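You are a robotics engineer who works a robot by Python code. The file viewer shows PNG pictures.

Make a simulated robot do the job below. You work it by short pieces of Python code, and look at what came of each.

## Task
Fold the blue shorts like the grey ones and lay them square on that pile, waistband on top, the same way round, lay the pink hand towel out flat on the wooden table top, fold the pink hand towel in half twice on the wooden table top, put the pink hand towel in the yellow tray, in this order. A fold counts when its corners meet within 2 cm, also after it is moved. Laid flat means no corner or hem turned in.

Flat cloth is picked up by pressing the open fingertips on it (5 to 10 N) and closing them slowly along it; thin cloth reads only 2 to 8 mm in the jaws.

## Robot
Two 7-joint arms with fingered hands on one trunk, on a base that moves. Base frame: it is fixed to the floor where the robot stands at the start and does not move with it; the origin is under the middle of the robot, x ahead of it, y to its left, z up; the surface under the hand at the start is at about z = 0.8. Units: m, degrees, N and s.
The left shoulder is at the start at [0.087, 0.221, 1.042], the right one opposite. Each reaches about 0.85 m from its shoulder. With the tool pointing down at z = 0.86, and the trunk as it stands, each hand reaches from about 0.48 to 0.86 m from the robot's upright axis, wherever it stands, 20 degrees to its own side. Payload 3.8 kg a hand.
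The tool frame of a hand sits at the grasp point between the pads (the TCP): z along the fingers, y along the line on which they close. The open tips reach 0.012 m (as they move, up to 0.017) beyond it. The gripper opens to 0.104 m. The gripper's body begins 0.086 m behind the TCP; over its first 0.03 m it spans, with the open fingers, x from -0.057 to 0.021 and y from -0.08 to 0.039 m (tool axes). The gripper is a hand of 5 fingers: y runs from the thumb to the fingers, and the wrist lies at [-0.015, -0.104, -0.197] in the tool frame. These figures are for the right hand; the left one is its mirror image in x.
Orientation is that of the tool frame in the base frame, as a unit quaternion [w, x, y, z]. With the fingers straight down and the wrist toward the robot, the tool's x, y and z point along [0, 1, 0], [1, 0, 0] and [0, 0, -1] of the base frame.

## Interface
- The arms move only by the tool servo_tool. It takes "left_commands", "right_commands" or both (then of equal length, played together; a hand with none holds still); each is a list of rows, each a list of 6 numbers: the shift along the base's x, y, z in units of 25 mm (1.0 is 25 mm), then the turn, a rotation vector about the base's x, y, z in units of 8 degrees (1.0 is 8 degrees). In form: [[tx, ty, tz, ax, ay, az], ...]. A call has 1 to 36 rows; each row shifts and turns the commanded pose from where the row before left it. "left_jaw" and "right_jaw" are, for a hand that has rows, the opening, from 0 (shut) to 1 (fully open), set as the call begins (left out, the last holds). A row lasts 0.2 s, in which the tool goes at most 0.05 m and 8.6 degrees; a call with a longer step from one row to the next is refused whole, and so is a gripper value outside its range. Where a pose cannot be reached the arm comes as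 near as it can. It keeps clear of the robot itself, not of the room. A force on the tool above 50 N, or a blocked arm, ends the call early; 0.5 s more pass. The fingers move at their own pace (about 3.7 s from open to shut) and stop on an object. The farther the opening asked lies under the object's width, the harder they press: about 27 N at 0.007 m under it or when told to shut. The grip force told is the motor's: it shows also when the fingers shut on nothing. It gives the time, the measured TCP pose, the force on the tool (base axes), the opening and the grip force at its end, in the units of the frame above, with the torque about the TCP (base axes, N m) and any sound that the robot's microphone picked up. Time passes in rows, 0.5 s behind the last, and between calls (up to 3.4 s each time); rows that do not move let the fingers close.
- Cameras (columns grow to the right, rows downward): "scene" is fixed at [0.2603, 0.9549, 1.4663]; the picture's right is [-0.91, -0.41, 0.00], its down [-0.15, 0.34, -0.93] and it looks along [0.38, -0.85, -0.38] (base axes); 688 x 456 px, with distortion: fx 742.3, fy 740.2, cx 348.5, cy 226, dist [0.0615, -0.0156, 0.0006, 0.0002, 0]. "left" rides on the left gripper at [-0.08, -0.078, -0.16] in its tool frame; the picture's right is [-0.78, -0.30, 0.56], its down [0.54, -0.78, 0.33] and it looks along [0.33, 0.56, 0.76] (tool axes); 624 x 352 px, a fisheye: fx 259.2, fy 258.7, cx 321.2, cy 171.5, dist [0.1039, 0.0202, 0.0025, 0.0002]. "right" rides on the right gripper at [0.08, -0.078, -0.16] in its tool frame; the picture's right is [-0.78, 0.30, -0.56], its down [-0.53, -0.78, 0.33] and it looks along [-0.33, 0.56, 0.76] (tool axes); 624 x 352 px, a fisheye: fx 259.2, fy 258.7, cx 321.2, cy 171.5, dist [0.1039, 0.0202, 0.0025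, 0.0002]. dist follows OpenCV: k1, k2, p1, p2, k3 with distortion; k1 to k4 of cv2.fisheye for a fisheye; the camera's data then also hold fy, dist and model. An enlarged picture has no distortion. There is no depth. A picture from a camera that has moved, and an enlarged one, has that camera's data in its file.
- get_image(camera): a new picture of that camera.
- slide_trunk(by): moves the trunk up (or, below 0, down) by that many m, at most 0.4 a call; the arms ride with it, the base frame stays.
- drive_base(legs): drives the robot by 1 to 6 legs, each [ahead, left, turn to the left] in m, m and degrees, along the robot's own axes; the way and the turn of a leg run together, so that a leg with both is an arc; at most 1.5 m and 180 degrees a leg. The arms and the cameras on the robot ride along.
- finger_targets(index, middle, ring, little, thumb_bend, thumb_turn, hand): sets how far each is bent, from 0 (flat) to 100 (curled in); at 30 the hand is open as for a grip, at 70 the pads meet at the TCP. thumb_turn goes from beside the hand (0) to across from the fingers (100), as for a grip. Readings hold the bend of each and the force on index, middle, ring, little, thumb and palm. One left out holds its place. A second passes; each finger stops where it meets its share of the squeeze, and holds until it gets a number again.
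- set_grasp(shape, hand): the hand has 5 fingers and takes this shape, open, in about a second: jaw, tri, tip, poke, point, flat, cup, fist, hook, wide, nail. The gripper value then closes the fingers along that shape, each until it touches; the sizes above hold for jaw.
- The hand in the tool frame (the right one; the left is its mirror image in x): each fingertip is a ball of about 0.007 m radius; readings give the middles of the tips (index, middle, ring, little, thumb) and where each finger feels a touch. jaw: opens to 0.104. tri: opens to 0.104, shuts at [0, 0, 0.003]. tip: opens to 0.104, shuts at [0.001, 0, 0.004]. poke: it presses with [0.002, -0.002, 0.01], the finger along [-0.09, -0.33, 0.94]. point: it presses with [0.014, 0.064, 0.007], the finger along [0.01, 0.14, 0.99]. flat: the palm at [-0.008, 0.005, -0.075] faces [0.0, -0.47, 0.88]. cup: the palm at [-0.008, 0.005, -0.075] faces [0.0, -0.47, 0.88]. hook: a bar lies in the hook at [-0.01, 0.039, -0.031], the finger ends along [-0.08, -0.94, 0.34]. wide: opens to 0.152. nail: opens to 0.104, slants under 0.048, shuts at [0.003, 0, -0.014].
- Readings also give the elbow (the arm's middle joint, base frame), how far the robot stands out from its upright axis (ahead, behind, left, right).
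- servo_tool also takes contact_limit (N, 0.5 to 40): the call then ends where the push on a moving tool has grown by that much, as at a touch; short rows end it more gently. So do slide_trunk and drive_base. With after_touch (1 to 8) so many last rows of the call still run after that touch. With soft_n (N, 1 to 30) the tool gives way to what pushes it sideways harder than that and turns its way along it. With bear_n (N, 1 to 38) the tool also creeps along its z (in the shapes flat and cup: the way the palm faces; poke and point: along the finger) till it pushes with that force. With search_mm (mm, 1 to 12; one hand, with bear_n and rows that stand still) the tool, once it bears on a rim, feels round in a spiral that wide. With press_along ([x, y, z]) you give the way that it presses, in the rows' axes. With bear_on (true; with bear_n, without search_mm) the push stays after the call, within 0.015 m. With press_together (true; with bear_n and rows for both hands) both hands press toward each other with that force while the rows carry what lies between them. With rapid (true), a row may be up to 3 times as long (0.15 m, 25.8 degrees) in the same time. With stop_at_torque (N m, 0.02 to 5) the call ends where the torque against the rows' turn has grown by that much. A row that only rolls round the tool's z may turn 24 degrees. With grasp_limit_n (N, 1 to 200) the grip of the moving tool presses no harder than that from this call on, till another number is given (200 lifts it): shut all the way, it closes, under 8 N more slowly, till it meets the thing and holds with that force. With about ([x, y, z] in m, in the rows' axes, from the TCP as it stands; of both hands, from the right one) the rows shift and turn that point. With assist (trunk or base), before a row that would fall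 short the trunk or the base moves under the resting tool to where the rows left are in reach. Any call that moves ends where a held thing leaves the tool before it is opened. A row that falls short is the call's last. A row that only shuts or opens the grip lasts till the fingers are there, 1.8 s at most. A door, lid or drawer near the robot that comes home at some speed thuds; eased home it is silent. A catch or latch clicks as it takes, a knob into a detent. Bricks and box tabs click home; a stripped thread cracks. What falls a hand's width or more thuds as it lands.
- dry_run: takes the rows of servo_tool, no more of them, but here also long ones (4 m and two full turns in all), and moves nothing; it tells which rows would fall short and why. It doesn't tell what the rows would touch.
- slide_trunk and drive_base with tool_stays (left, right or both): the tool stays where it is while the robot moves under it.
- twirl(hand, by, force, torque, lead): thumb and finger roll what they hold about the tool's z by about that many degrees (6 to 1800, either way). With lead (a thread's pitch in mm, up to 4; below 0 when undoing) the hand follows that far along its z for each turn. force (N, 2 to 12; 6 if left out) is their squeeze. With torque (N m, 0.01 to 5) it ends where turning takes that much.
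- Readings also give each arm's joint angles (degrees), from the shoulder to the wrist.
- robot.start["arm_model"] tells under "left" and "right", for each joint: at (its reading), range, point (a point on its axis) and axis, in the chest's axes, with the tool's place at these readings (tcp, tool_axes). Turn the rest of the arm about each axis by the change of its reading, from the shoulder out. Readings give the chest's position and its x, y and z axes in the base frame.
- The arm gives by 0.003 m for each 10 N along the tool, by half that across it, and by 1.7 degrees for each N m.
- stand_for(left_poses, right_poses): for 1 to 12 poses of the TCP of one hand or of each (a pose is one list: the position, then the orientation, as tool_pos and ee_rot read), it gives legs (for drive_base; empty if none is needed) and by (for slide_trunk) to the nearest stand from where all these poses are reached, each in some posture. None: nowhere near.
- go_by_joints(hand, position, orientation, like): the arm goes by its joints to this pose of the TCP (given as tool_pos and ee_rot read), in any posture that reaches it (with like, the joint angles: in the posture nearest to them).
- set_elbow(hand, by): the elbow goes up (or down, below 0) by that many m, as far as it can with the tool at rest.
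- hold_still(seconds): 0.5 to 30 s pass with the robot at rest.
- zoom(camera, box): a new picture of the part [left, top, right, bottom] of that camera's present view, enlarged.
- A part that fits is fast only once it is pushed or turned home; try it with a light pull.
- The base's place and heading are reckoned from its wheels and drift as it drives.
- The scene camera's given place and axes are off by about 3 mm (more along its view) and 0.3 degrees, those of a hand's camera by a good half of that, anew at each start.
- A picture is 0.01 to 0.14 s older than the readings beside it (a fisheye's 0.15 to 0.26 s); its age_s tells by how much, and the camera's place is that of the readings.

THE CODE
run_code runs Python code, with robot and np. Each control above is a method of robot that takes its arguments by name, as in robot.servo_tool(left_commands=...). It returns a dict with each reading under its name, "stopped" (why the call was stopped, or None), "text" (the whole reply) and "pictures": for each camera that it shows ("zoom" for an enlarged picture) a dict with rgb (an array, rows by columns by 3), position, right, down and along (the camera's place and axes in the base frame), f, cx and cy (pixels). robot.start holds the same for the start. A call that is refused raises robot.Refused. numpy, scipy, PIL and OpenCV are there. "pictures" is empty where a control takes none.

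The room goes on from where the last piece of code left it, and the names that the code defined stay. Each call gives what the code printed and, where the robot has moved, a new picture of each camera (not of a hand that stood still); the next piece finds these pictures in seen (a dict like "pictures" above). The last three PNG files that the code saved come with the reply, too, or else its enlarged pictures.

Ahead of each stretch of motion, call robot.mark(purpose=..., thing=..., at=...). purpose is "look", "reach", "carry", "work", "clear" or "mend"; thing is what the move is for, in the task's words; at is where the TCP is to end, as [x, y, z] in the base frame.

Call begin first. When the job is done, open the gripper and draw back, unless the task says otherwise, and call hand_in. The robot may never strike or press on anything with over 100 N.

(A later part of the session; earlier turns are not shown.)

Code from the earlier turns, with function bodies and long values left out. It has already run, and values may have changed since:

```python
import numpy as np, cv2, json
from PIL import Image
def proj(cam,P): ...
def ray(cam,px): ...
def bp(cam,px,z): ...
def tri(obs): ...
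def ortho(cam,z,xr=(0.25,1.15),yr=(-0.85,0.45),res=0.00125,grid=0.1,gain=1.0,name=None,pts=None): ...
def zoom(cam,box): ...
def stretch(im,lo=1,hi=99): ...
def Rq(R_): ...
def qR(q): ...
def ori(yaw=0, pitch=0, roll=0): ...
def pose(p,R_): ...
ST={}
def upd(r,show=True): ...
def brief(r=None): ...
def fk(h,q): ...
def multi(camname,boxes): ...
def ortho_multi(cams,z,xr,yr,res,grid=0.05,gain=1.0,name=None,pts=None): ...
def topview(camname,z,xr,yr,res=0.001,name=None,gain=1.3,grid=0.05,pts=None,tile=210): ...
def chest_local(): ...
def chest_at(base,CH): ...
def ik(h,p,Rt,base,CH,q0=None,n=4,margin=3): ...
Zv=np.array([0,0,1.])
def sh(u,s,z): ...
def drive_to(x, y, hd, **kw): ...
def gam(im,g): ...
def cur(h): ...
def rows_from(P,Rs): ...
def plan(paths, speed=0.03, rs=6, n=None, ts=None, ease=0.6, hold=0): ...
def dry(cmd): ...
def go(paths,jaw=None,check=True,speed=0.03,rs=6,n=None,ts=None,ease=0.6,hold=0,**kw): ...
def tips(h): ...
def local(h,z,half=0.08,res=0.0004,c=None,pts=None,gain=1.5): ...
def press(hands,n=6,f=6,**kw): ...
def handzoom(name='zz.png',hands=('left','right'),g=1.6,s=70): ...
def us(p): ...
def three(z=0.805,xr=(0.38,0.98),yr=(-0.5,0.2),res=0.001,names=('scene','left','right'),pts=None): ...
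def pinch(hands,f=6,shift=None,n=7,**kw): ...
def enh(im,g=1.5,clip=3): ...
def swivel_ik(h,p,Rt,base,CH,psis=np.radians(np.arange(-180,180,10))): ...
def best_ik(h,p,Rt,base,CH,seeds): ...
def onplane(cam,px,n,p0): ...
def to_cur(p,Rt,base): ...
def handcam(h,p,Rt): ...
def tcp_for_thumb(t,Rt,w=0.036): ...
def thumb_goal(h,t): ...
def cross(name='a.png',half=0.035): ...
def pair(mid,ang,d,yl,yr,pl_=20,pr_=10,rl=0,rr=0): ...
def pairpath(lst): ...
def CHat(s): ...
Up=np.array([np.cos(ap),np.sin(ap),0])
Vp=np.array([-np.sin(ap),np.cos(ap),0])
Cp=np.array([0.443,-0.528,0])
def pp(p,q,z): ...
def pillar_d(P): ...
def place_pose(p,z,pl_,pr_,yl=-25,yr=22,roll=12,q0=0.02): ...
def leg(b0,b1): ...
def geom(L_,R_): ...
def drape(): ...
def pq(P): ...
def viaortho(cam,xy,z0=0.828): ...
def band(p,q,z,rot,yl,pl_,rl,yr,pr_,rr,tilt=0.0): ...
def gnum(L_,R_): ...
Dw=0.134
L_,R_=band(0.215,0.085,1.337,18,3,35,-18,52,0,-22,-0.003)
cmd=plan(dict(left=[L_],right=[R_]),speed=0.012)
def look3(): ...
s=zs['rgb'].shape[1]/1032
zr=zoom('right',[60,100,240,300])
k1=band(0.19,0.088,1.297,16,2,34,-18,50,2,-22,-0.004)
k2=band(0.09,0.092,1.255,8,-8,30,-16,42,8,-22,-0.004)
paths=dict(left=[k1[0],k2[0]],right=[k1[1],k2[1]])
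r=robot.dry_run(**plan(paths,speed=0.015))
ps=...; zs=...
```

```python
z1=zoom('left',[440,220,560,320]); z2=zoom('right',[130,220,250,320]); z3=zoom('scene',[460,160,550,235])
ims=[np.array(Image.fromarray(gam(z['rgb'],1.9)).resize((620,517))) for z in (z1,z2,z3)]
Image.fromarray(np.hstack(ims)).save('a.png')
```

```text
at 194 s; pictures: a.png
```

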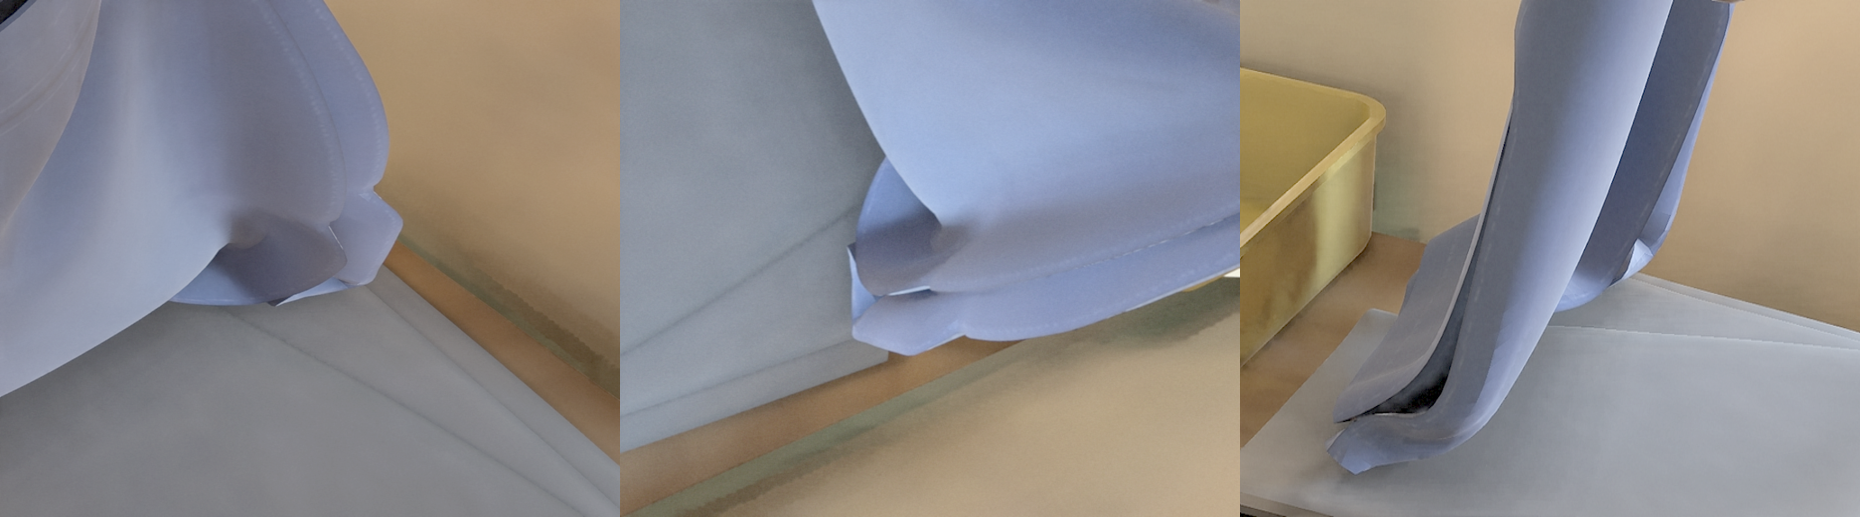

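```python
def pileview(h,z,pr=(-0.12,0.40),qr=(-0.12,0.40),res=0.0007,gain=1.7,cams=None):
    if cams is None:
        cams=topview(h,z,(0.30,0.85),(-0.95,-0.40),0.001,None,1.6)
    ps_=np.arange(pr[1],pr[0],-res); qs_=np.arange(qr[0],qr[1],res)
    Pg=Cp+ps_[:,None,None]*Up-qs_[None,:,None]*Vp+Zv*z
    out=np.zeros(Pg.shape,np.uint8); best=np.zeros(Pg.shape[:2])
    for c in cams:
        px=proj(c,Pg.reshape(-1,3)).reshape(*Pg.shape[:2],2).astype(np.float32)
        H,W_=c['rgb'].shape[:2]
        ok=(px[...,0]>=0)&(px[...,0]<W_-1)&(px[...,1]>=0)&(px[...,1]<H-1)&(((Pg-c['position'])@c['along'])>0)&(c['f']>best)
        im=cv2.remap(c['rgb'],px[...,0],px[...,1],cv2.INTER_LINEAR)
        out[ok]=im[ok]; best[ok]=c['f']
    out=np.ascontiguousarray(gam(out,gain))
    for v in np.arange(-0.3,0.6,0.05):
        if pr[0]<v<pr[1]:
            y=int((pr[1]-v)/res); out[y,::4]=(255,255,0); cv2.putText(out,'%.2f'%v,(2,y-2),0,0.4,(255,0,0),1)
        if qr[0]<v<qr[1]:
            x=int((v-qr[0])/res); out[::4,x]=(255,255,0); cv2.putText(out,'%.2f'%v,(x+2,10),0,0.4,(255,0,0),1)
    return out
Image.fromarray(np.hstack([pileview('left',0.801),pileview('right',0.801)])).save('a.png')
print([ (p_,round(pillar_d(pp(p_,0.25,0))+0.25,3)) for p_ in (0,0.1,0.2)])
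```

```text
[(0, 0.298), (0.1, 0.301), (0.2, 0.303)]
at 194 s; pictures: a.png
```

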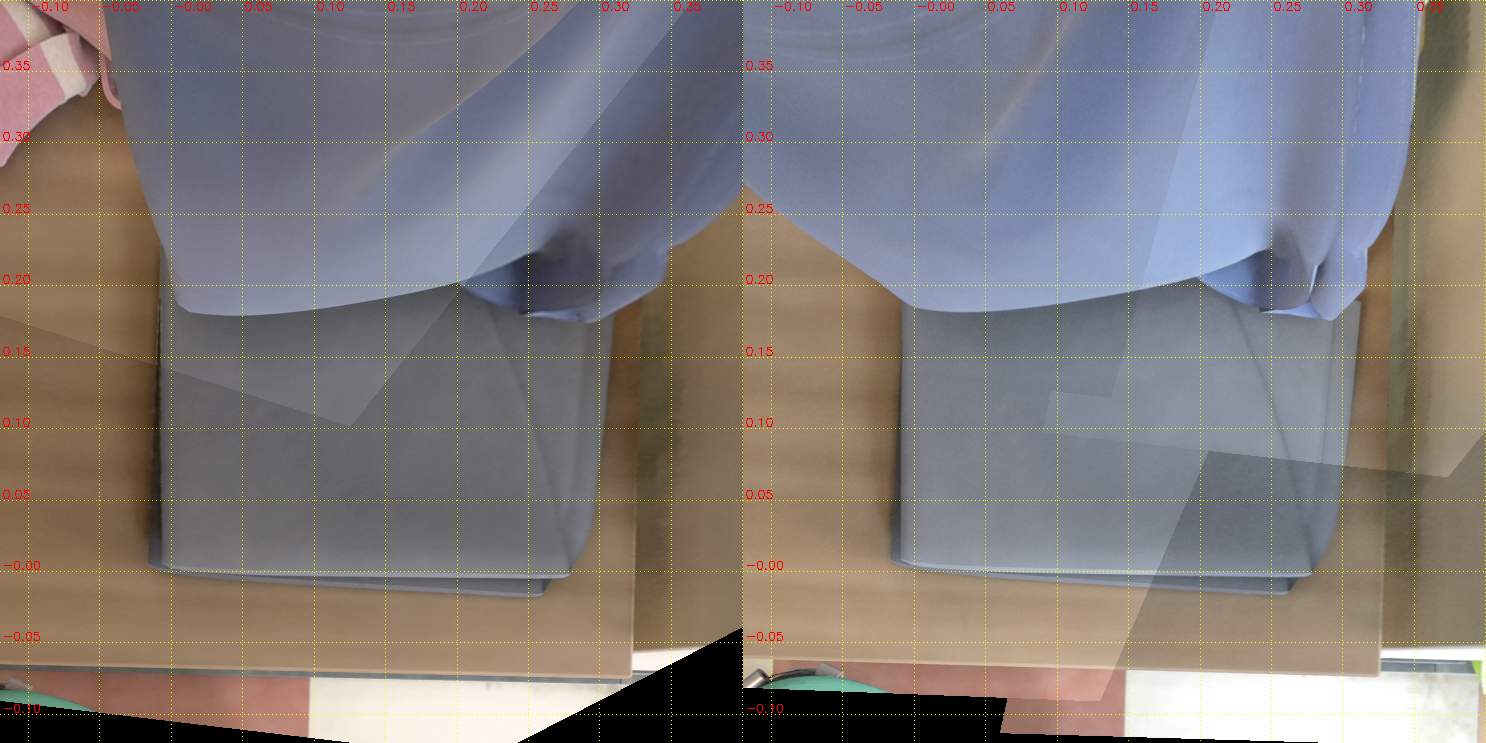

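```python
sc=robot.get_image(camera='scene')['pictures']['scene']
pl={h:robot.get_image(camera=h)['pictures'][h] for h in('left','right')}
print({h:(pq(pl[h]['position']),pl[h]['position'][2]) for h in pl}, pq(sc['position']))
Image.fromarray(np.hstack([pileview(h,0.801,(-0.25,0.15),(0.2,0.7),0.0008,1.5,cams=[pl[h]]) for h in('left','right')])).save('a.png')
z4=zoom('scene',[560,100,688,300]); Image.fromarray(gam(z4['rgb'],1.2)).save('b.png')
z5=zoom('right',[0,230,130,352]); Image.fromarray(gam(z5['rgb'],1.3)).save('c.png')
```

```text
{'left': (array([-0.076,  0.051]), np.float64(1.3669)), 'right': (array([-0.061,  0.137]), np.float64(1.3629))} [-0.332 -1.457]
at 194 s; pictures: a.png, b.png, c.png
```

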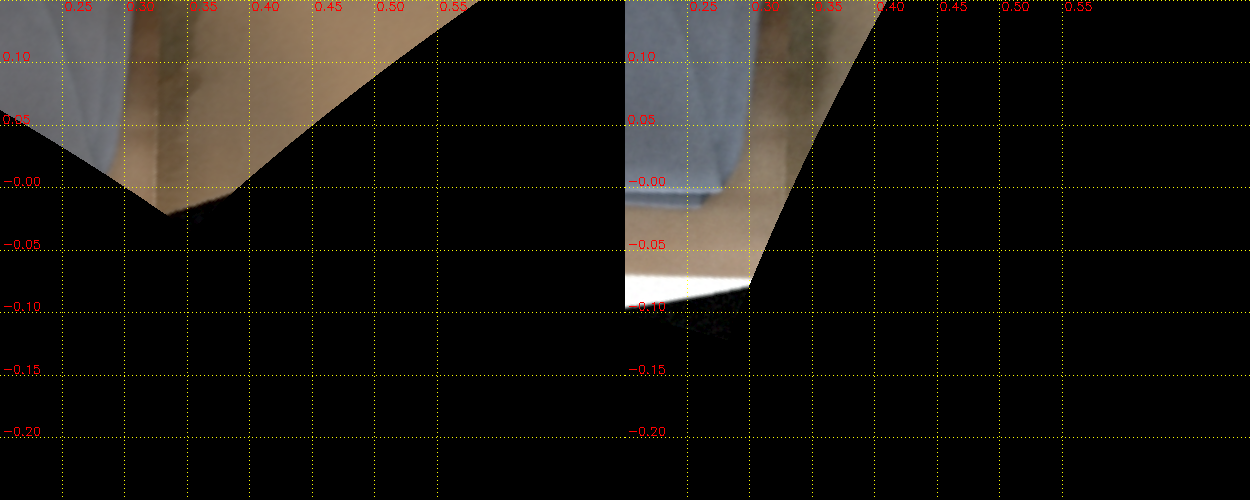

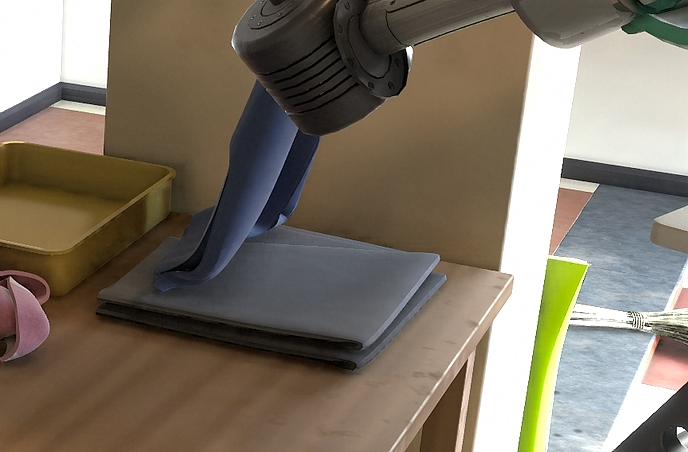

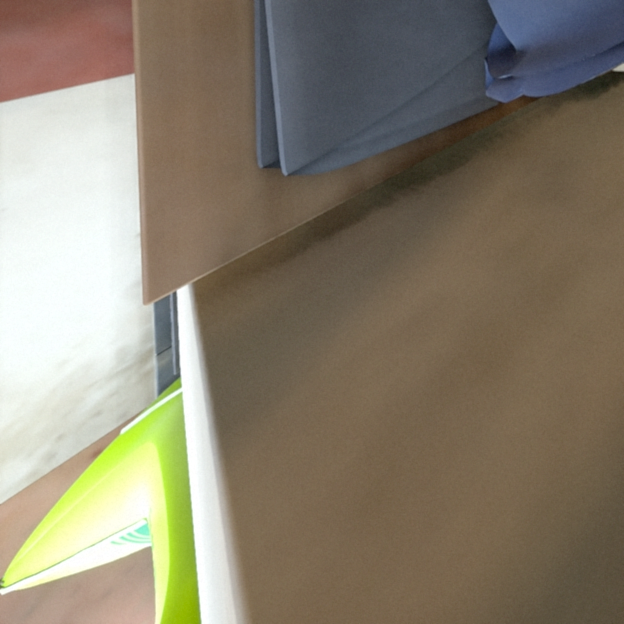

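```python
def vline(obs):
    A=[];b=[]
    for c,px in obs:
        w=ray(c,px); n=np.array([-w[1],w[0]]); n/=np.linalg.norm(n); A.append(n); b.append(n@c['position'][:2])
    return np.linalg.lstsq(np.array(A),np.array(b),rcond=None)[0]
for o in ([(z4,(499,268)),(z5,(193,285))],[(z4,(532,45)),(z5,(247,620))]):
    P=vline(o); print(P,pq(P))
for px in [(145,303),(300,227),(450,150)]: print(pq(bp(z5,px,0.801)))
print(pq(bp(z4,(513,277),0.801)),pq(bp(z4,(180,213),0.801)))
```

```text
[ 0.34977092 -0.97394659] [-0.048  0.453]
[ 0.34869182 -0.95734865] [-0.05   0.437]
[-0.073  0.323]
[0.003 0.33 ]
[0.126 0.337]
[-0.085  0.307] [0.293 0.323]
at 194 s; pictures: none, as the robot has not moved
```

```python
Image.fromarray(np.vstack([gam(pl[h]['rgb'],1.0) for h in pl])).resize((1248,1408)).save('c.png')
g=sc['rgb'].astype(float).mean(2)
for v in (40,100,160): 
    u=np.argmax(np.abs(np.diff(g[v,435:460])))+435.5; print(v,u)
gl=pl['left']['rgb'].astype(float).mean(2)
for v in (30,60,100):
    u=np.argmin(np.diff(gl[v,440:520]))+440.5; print('l',v,u, pq(vline([(sc,(np.argmax(np.abs(np.diff(g[100,435:460])))+435.5,100)),(pl['left'],(u,v))])))
gr=pl['right']['rgb'].astype(float).mean(2)
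for u in (340,380,410):
    v=np.argmin(np.diff(gr[270:320,u]))+270.5; print('r',u,v, pq(vline([(sc,(np.argmax(np.abs(np.diff(g[100,435:460])))+435.5,100)),(pl['right'],(u,v))])))
```

```text
40 448.5
100 445.5
160 442.5
l 30 487.5 [0.469 0.506]
l 60 451.5 [0.405 0.35 ]
l 100 461.5 [0.406 0.35 ]
r 340 291.5 [0.412 0.367]
r 380 291.5 [0.412 0.367]
r 410 291.5 [0.413 0.369]
at 194 s; pictures: c.png
```

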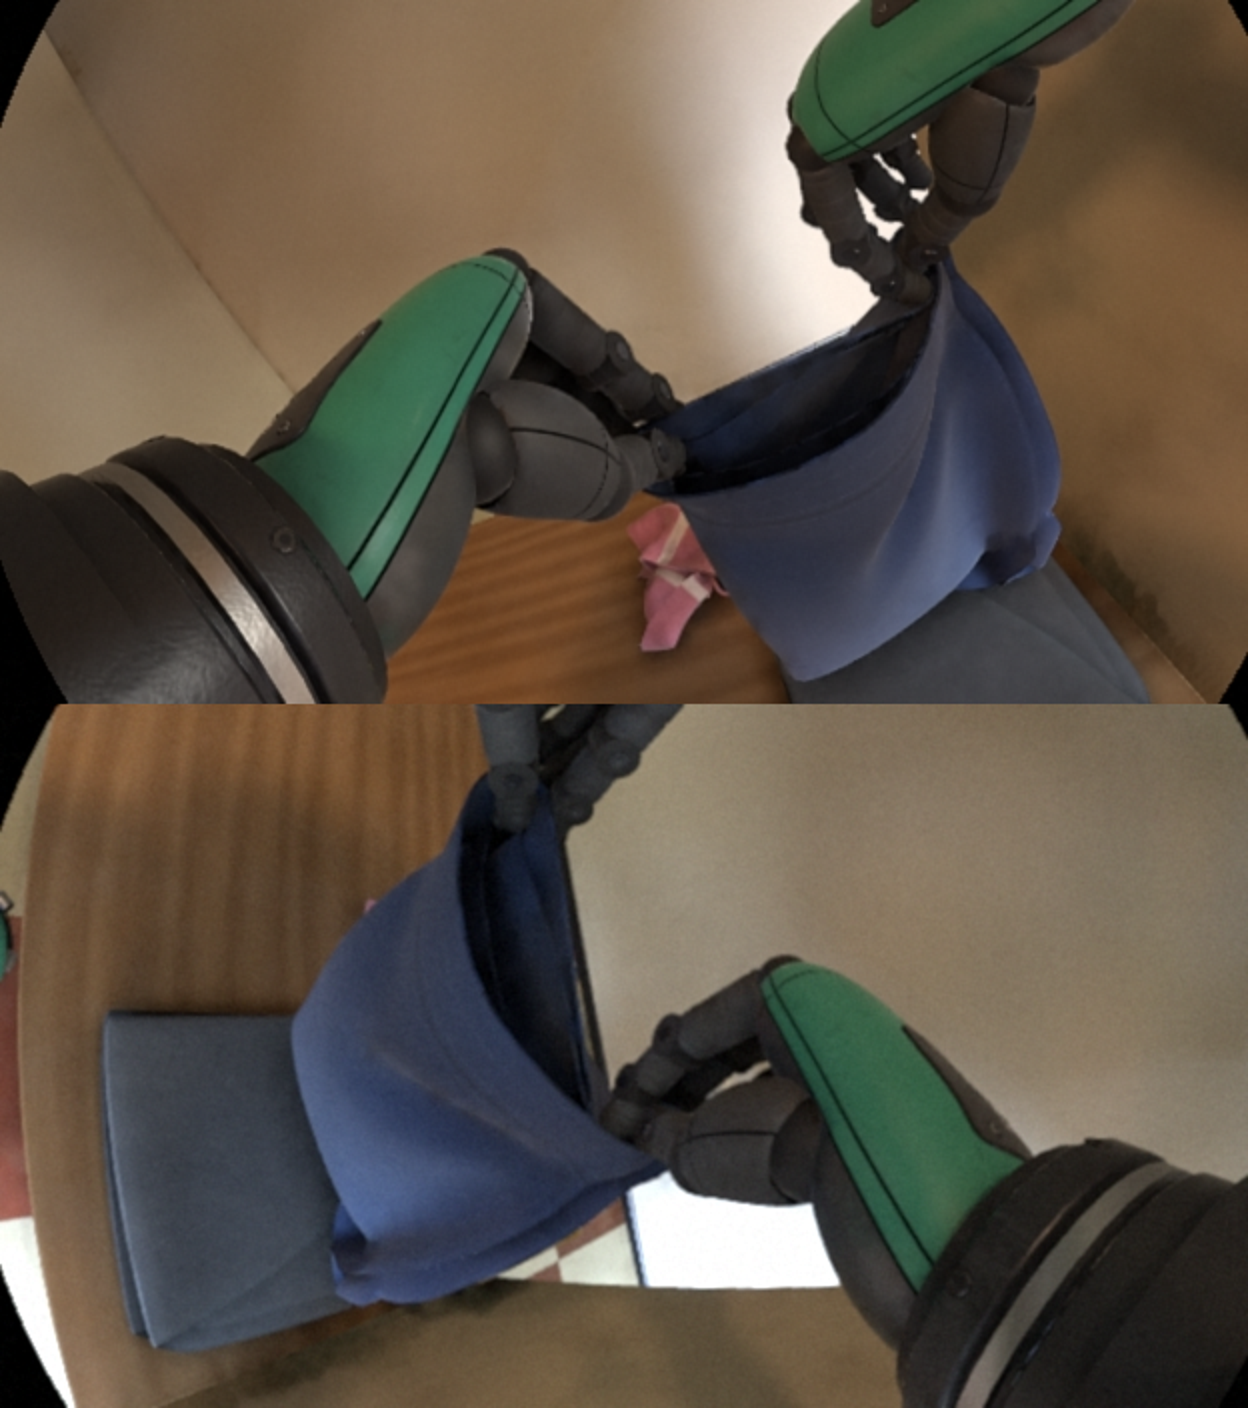

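```python
def pillar_d(P):
    d=np.r_[P[0],P[1],0]-Cp; p_,q_=d@Up,-d@Vp
    return float(np.hypot(max(0,-0.055-p_,p_-0.42),max(0,0.33+0.035*max(p_,-0.055)-q_)))
def band2(pr_p,pr_q,zr,rot,th,oL,oR):
    # right pinch at (p,q,z); band turned rot (ccw) and tilted th (left higher)
    a=np.radians(rot); t=np.radians(th); e=Vp*np.cos(a)-Up*np.sin(a); b=pp(pr_p,pr_q,zr)
    return (b+Dw*(e*np.cos(t)+Zv*np.sin(t)),ori(*oL)),(b,ori(*oR))
k1=band2(0.19,0.175,1.335,5,7,(-12,32,-20),(36,5,-25))
for oL,oR in [((-20,32,-27),(24,5,-28)),((-22,32,-27),(22,8,-30)),((-15,35,-28),(26,4,-30))]:
    k2=band2(0.225,0.25,1.338,3,13,oL,oR)
    paths=dict(left=[k1[0],k2[0]],right=[k1[1],k2[1]])
    r=robot.dry_run(**plan(paths,speed=0.015)); print(geom(*k1)); print(geom(*k2)); print('  ',r['text'][:200])
```

```text
wristR [ 0.477 -0.735  1.51 ] pillar 0.129 camdist 0.087 camR-wristL 0.189 camL-wristR 0.169
wristR [ 0.5   -0.776  1.509] pillar 0.092 camdist 0.099 camR-wristL 0.192 camL-wristR 0.166
   every row is in reach
left fingertips at the last pose, as now bent (base frame): [[0.648, -0.679, 1.37], [0.656, -0.663, 1.36], [0.661, -0.648, 1.357], [0.668, -0.63, 1.362], [0.643, -0.669, 1.363]]

wristR [ 0.477 -0.735  1.51 ] pillar 0.129 camdist 0.087 camR-wristL 0.189 camL-wristR 0.169
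wristR [ 0.491 -0.768  1.5  ] pillar 0.099 camdist 0.103 camR-wristL 0.192 camL-wristR 0.162
   every row is in reach
left fingertips at the last pose, as now bent (base frame): [[0.648, -0.679, 1.37], [0.656, -0.663, 1.36], [0.661, -0.649, 1.357], [0.669, -0.631, 1.362], [0.643, -0.669, 1.363]]
wristR [ 0.477 -0.735  1.51 ] pillar 0.129 camdist 0.087 camR-wristL 0.189 camL-wristR 0.169
wristR [ 0.5   -0.774  1.508] pillar 0.094 camdist 0.090 camR-wristL 0.183 camL-wristR 0.157
   every row is in reach
left fingertips at the last pose, as now bent (base frame): [[0.649, -0.679, 1.371], [0.656, -0.663, 1.361], [0.659, -0.648, 1.357], [0.665, -0.629, 1.361], [0.643, -0.669, 1.363
at 194 s; pictures: scene
```

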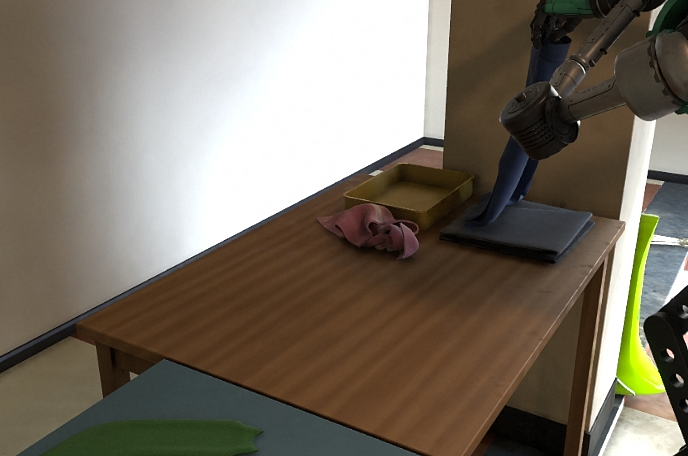

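```python
k2=band2(0.215,0.245,1.338,3,13,(-20,32,-28),(24,5,-28))
paths=dict(left=[k1[0],k2[0]],right=[k1[1],k2[1]])
r=robot.dry_run(**plan(paths,speed=0.018)); print(r['text'][:100])
if 'every row is in reach' in r['text']:
    robot.mark(purpose='mend',thing='blue shorts',at=[float(v) for v in k2[1][0]])
    go(paths,speed=0.018,hold=5)
    zs,ps=look3()
    print(pillar_d(ST['right_elbow']))
```

```text
every row is in reach
left fingertips at the last pose, as now bent (base frame): [[0.639, -0.674, 1
extra {'left_mean force': [0.91, -5.68, -3.46], 'right_mean force': [-1.11, 5.51, 1.51], "left joints allow a turn about the tool's z of": [110.0, -80.0], "right joints allow a turn about the tool's z of": [90.0, -20.0], 'stops so far': 2}
left [ 0.6379 -0.6649  1.3661] F [0.9, -5.5, -3.5] w 0.0 g 26.9 q [75.3, 4.9, -46.2, 82.0, 15.0, -69.9, 62.8] ff [0.0, 0.0, 0.0, 0.0, 0.1, 0.0]
right [ 0.6321 -0.7923  1.3404] F [-1.2, 5.6, 1.4] w 0.0 g 26.9 q [90.5, 23.7, -46.7, 54.0, 62.5, -74.1, -39.2] ff [0.0, 0.0, 0.1, 0.0, 0.0, 0.0]
base [0.1113, -0.2916, -28.1] t 197.7
left err [-0.0006 -0.0018 -0.002 ] elbow [0.4801, -0.2369, 1.2651]
right err [-0.      0.0012  0.0024] elbow [0.213, -0.711, 1.3432]
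0.19798832688765494
at 198 s; pictures: scene, right, left, b.png, c.png
```

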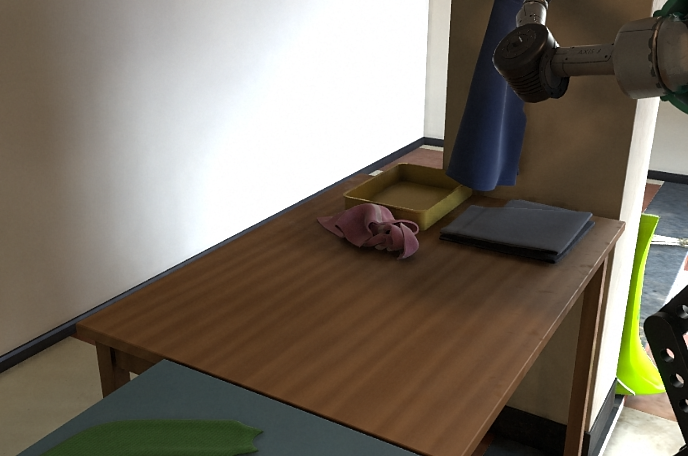

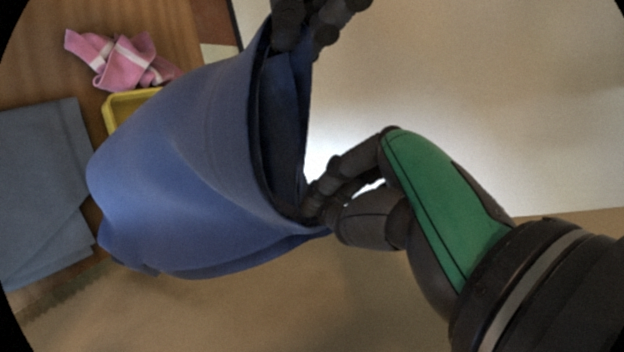

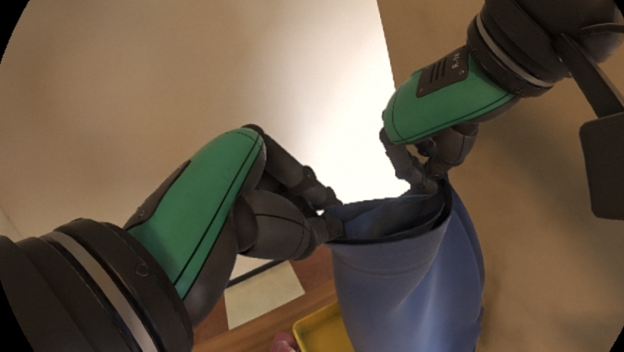

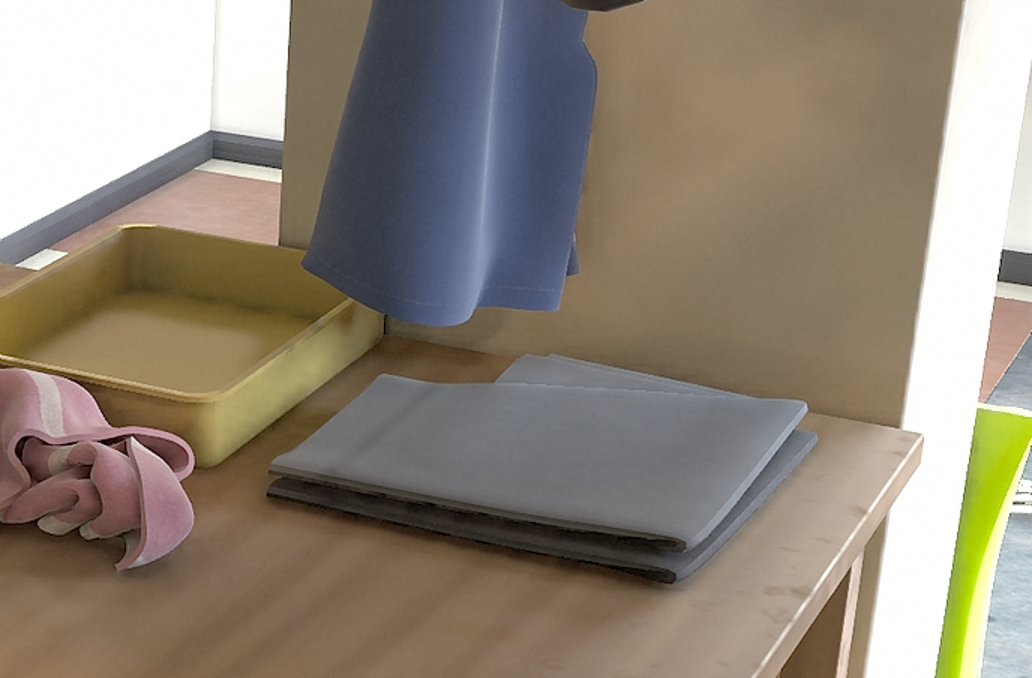

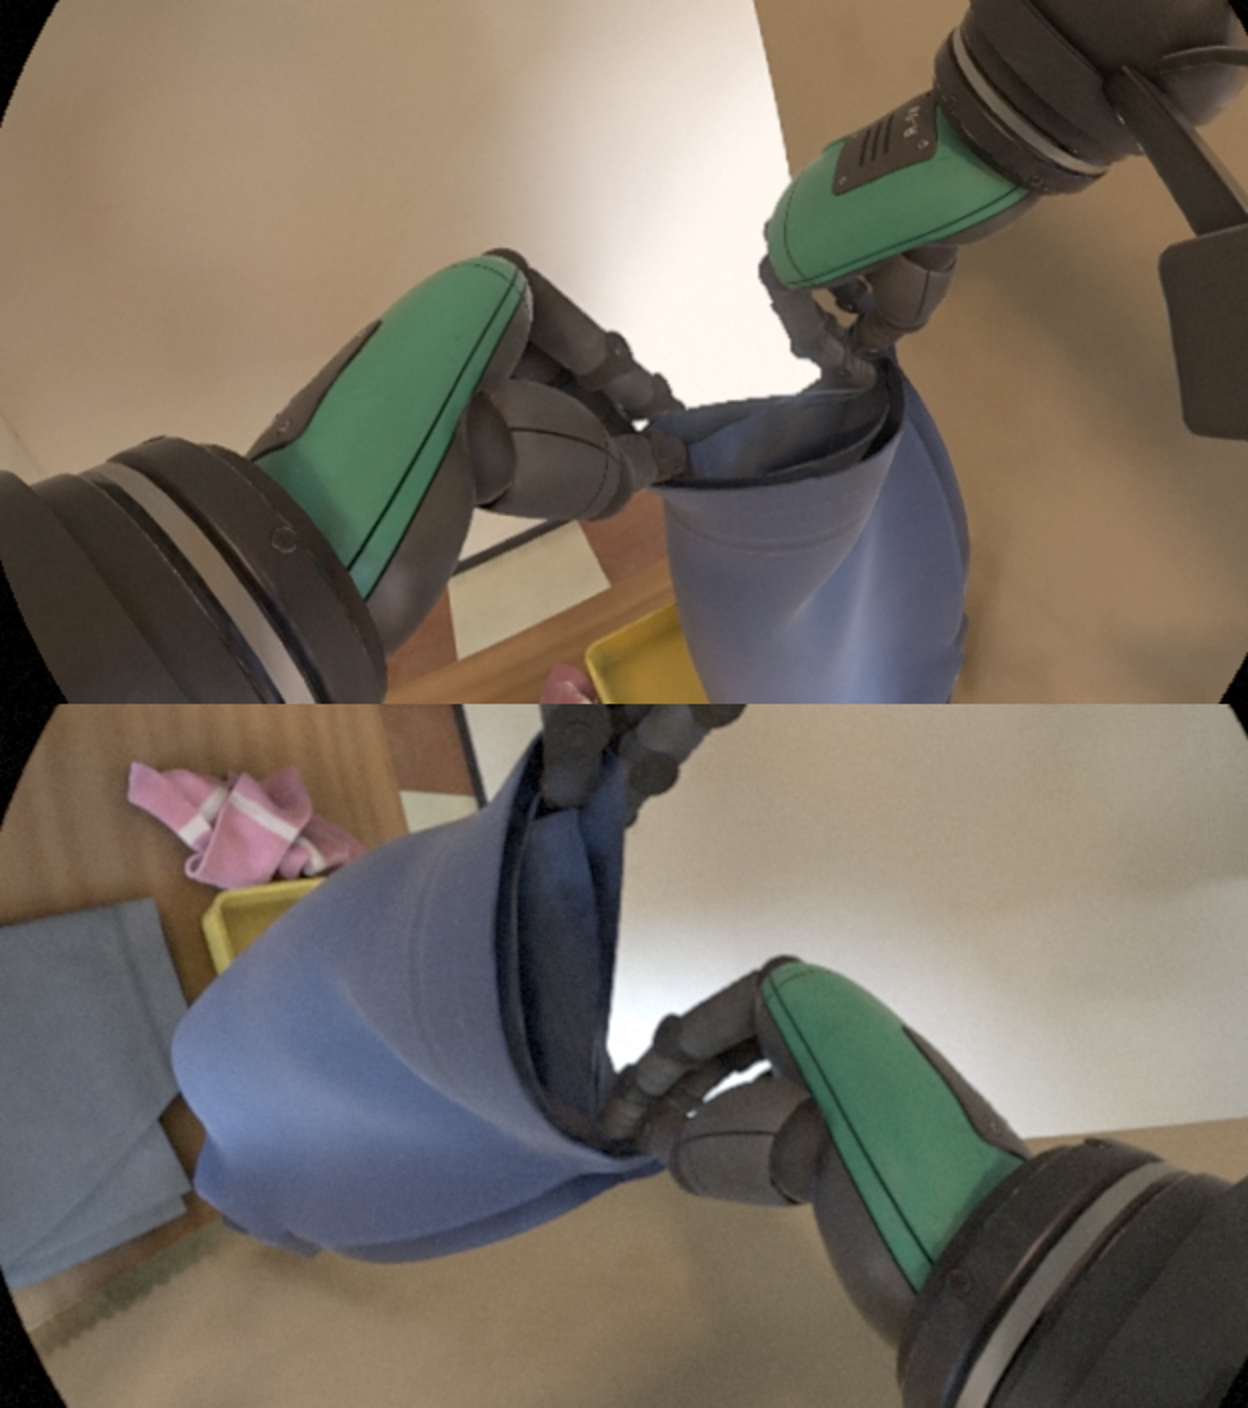

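```python
s=zs['rgb'].shape[1]/1032
zr=zoom('right',[60,150,200,300]); Image.fromarray(gam(zr['rgb'],2.0)).save('a.png')
for z in (0.85,0.865,0.88,0.90):
    print(z,'scene',[pq(bp(zs,np.array(a_)*s,z)).tolist() for a_ in [(303,265),(360,305),(440,325),(475,308),(520,309),(559,309),(578,272)]])
    print(z,'right',[pq(bp(ps['right'],np.array(a_),z)).tolist() for a_ in [(87,172),(93,198),(103,215),(97,238),(113,258),(152,275)]])
```

```text
0.85 scene [[0.366, 0.306], [0.295, 0.241], [0.231, 0.229], [0.222, 0.276], [0.194, 0.289], [0.169, 0.303], [0.183, 0.391]]
0.85 right [[0.232, 0.15], [0.222, 0.201], [0.226, 0.24], [0.196, 0.274], [0.204, 0.326], [0.258, 0.406]]
0.865 scene [[0.349, 0.263], [0.28, 0.2], [0.217, 0.188], [0.208, 0.234], [0.181, 0.247], [0.157, 0.26], [0.17, 0.346]]
0.865 right [[0.228, 0.151], [0.218, 0.2], [0.222, 0.238], [0.192, 0.272], [0.201, 0.322], [0.253, 0.4]]
0.88 scene [[0.332, 0.22], [0.265, 0.159], [0.204, 0.147], [0.195, 0.191], [0.168, 0.204], [0.145, 0.217], [0.158, 0.301]]
0.88 right [[0.223, 0.151], [0.215, 0.199], [0.218, 0.236], [0.189, 0.269], [0.197, 0.317], [0.248, 0.394]]
0.9 scene [[0.309, 0.163], [0.244, 0.104], [0.185, 0.092], [0.177, 0.135], [0.151, 0.148], [0.129, 0.16], [0.141, 0.241]]
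0.9 right [[0.218, 0.151], [0.209, 0.198], [0.213, 0.233], [0.185, 0.265], [0.193, 0.312], [0.242, 0.385]]
at 202 s; pictures: a.png
```

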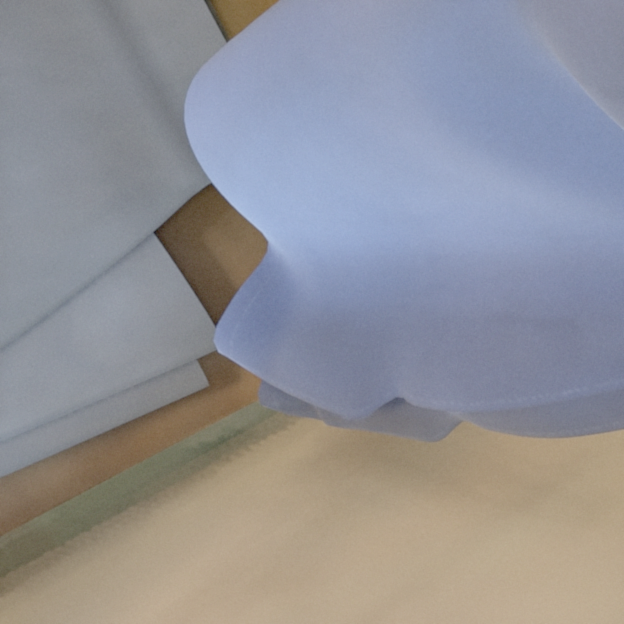

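```python
Dw=0.131
K=[band2(0.222,0.245,1.297,3,11,(-20,31,-27),(25,5,-28)),
   band2(0.165,0.21,1.268,2,7,(-18,30,-23),(28,8,-25)),
   band2(0.08,0.172,1.228,0,3,(-18,28,-19),(30,10,-22))]
for k in K: print(geom(*k))
paths=dict(left=[k[0] for k in K],right=[k[1] for k in K])
r=robot.dry_run(**plan(paths,speed=0.015)); print(r['text'][:100])
if 'every row is in reach' in r['text']:
    robot.mark(purpose='work',thing='blue shorts',at=[float(v) for v in K[-1][1][0]])
    go(paths,speed=0.015,hold=2)
    zs,ps=look3()
    print(pillar_d(ST['right_elbow']))
```

```text
wristR [ 0.497 -0.773  1.468] pillar 0.095 camdist 0.098 camR-wristL 0.192 camL-wristR 0.166
wristR [ 0.44  -0.753  1.437] pillar 0.107 camdist 0.093 camR-wristL 0.192 camL-wristR 0.171
wristR [ 0.358 -0.723  1.395] pillar 0.126 camdist 0.091 camR-wristL 0.194 camL-wristR 0.175
every row is in reach
left fingertips at the last pose, as now bent (base frame): [[0.521, -0.586, 1
extra {'left_mean force': [0.07, -2.03, -1.36], 'right_mean force': [-0.25, 2.01, -0.2], "left joints allow a turn about the tool's z of": [250.0, -30.0], "right joints allow a turn about the tool's z of": [100.0, -160.0], 'stops so far': 2}
left [ 0.5182 -0.5759  1.2364] F [0.1, -2.0, -1.3] w 0.0 g 27.1 q [57.2, 14.5, -57.0, 117.9, 1.7, -94.4, 74.2] ff [0.0, 0.0, 0.0, 0.1, 0.0, 0.0]
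right [ 0.504  -0.7086  1.226 ] F [-0.1, 1.7, -0.4] w 0.0 g 27.0 q [59.4, 52.3, -39.0, 107.5, 70.7, -68.0, -20.7] ff [0.0, 0.0, 0.0, 0.1, 0.1, 0.1]
base [0.1113, -0.2916, -28.1] t 208.1
left err [-0.0002  0.0012  0.0015] elbow [0.4681, -0.1789, 1.1769]
right err [-0.0012 -0.0014 -0.002 ] elbow [0.0691, -0.7719, 1.242]
0.29619436593073895
at 208 s; pictures: scene, right, left, b.png, c.png
```

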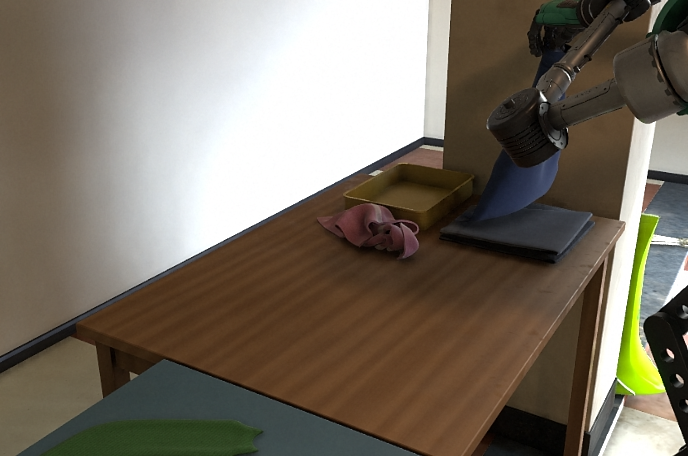

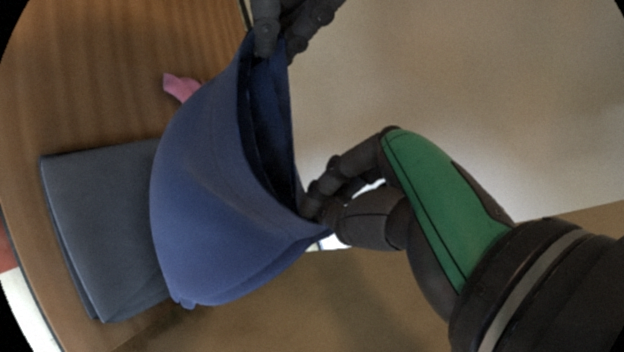

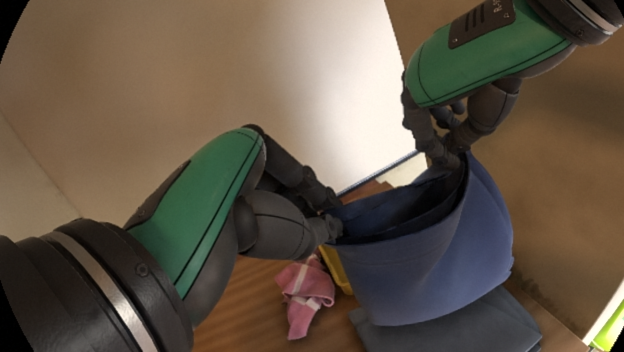

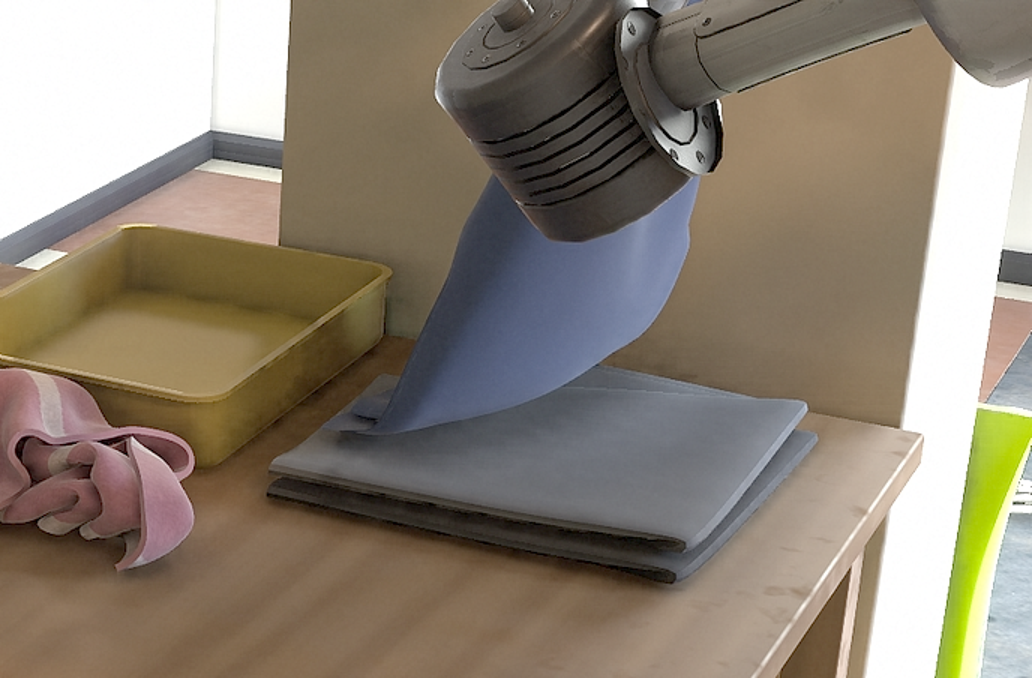

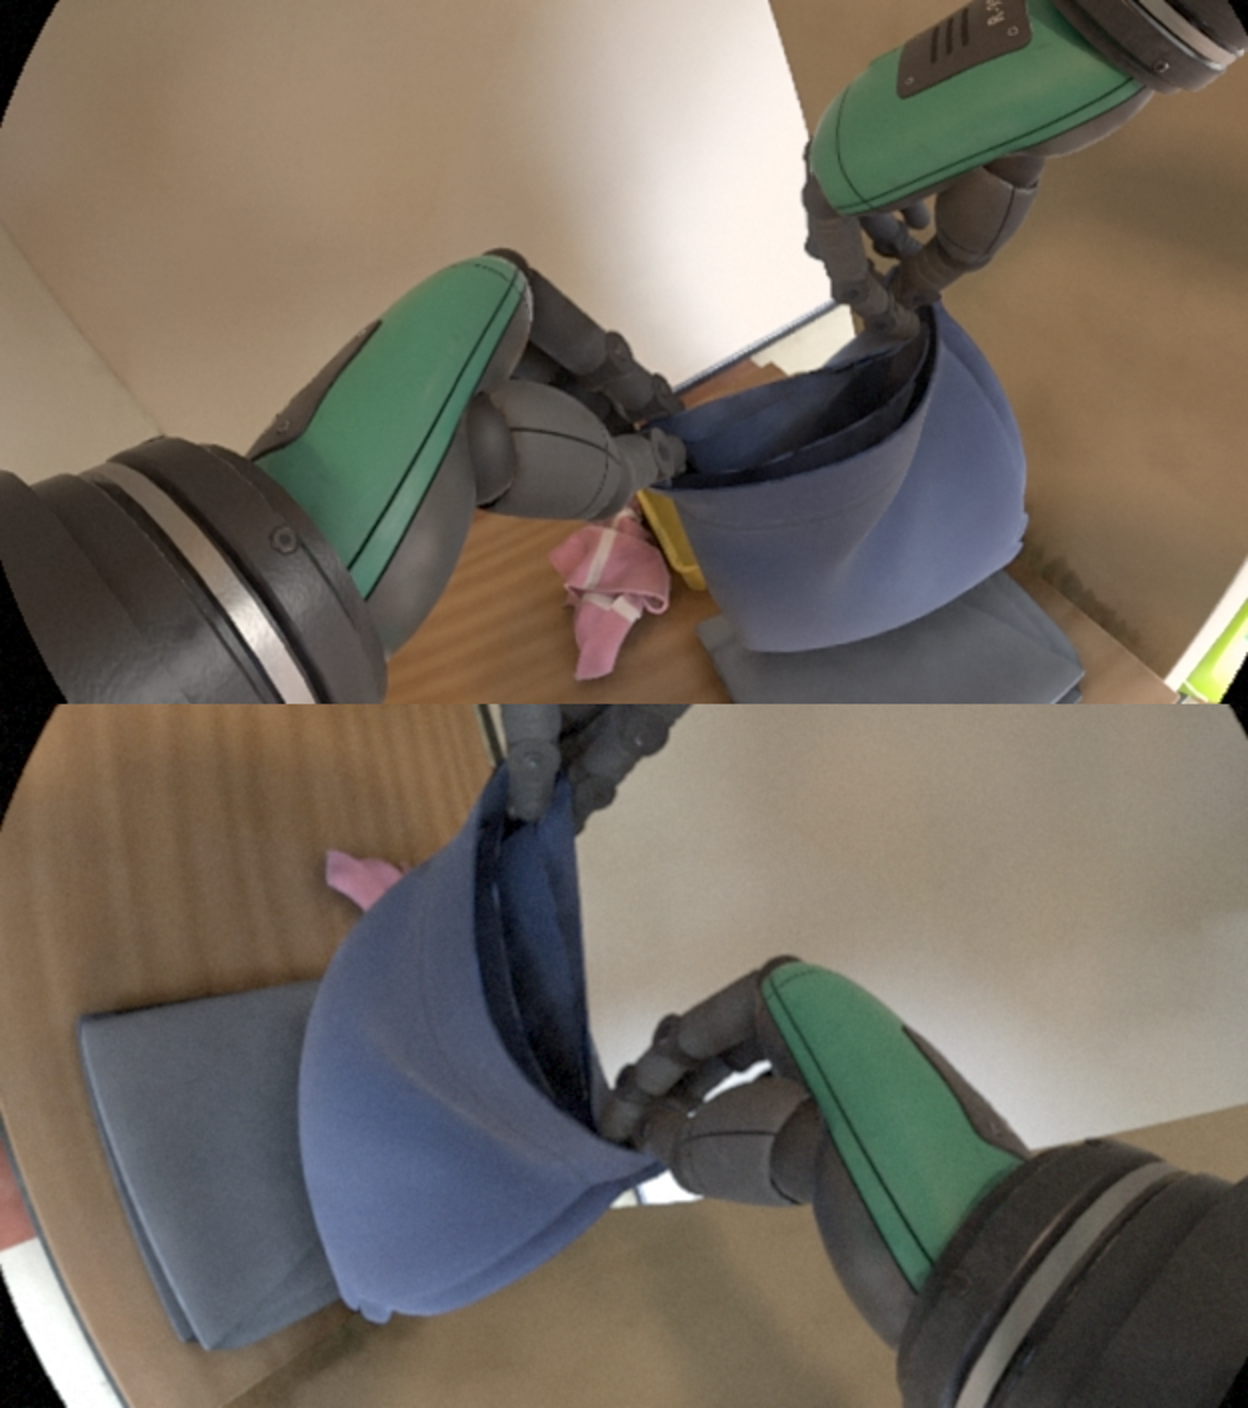

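```python
z1=zoom('left',[450,220,570,320]); z2=zoom('right',[130,240,250,340]); z3=zoom('scene',[455,160,565,245])
ims=[np.array(Image.fromarray(gam(z['rgb'],1.9)).resize((620,int(620*z['rgb'].shape[0]/z['rgb'].shape[1])))) for z in (z1,z2,z3)]
H=max(i.shape[0] for i in ims); ims=[np.pad(i,((0,H-i.shape[0]),(0,0),(0,0))) for i in ims]
Image.fromarray(np.hstack(ims)).save('a.png')
Image.fromarray(np.hstack([pileview('left',0.825),pileview('right',0.825)])).save('b.png')
print([pq(bp(zs,np.array(a_)*s,0.832)).tolist() for a_ in [(330,428),(352,412),(378,435),(450,420),(270,468),(383,376)]])
```

```text
[[0.241, 0.052], [0.239, 0.086], [0.209, 0.056], [0.178, 0.104], [0.248, -0.03], [0.245, 0.159]]
at 209 s; pictures: a.png, b.png
```

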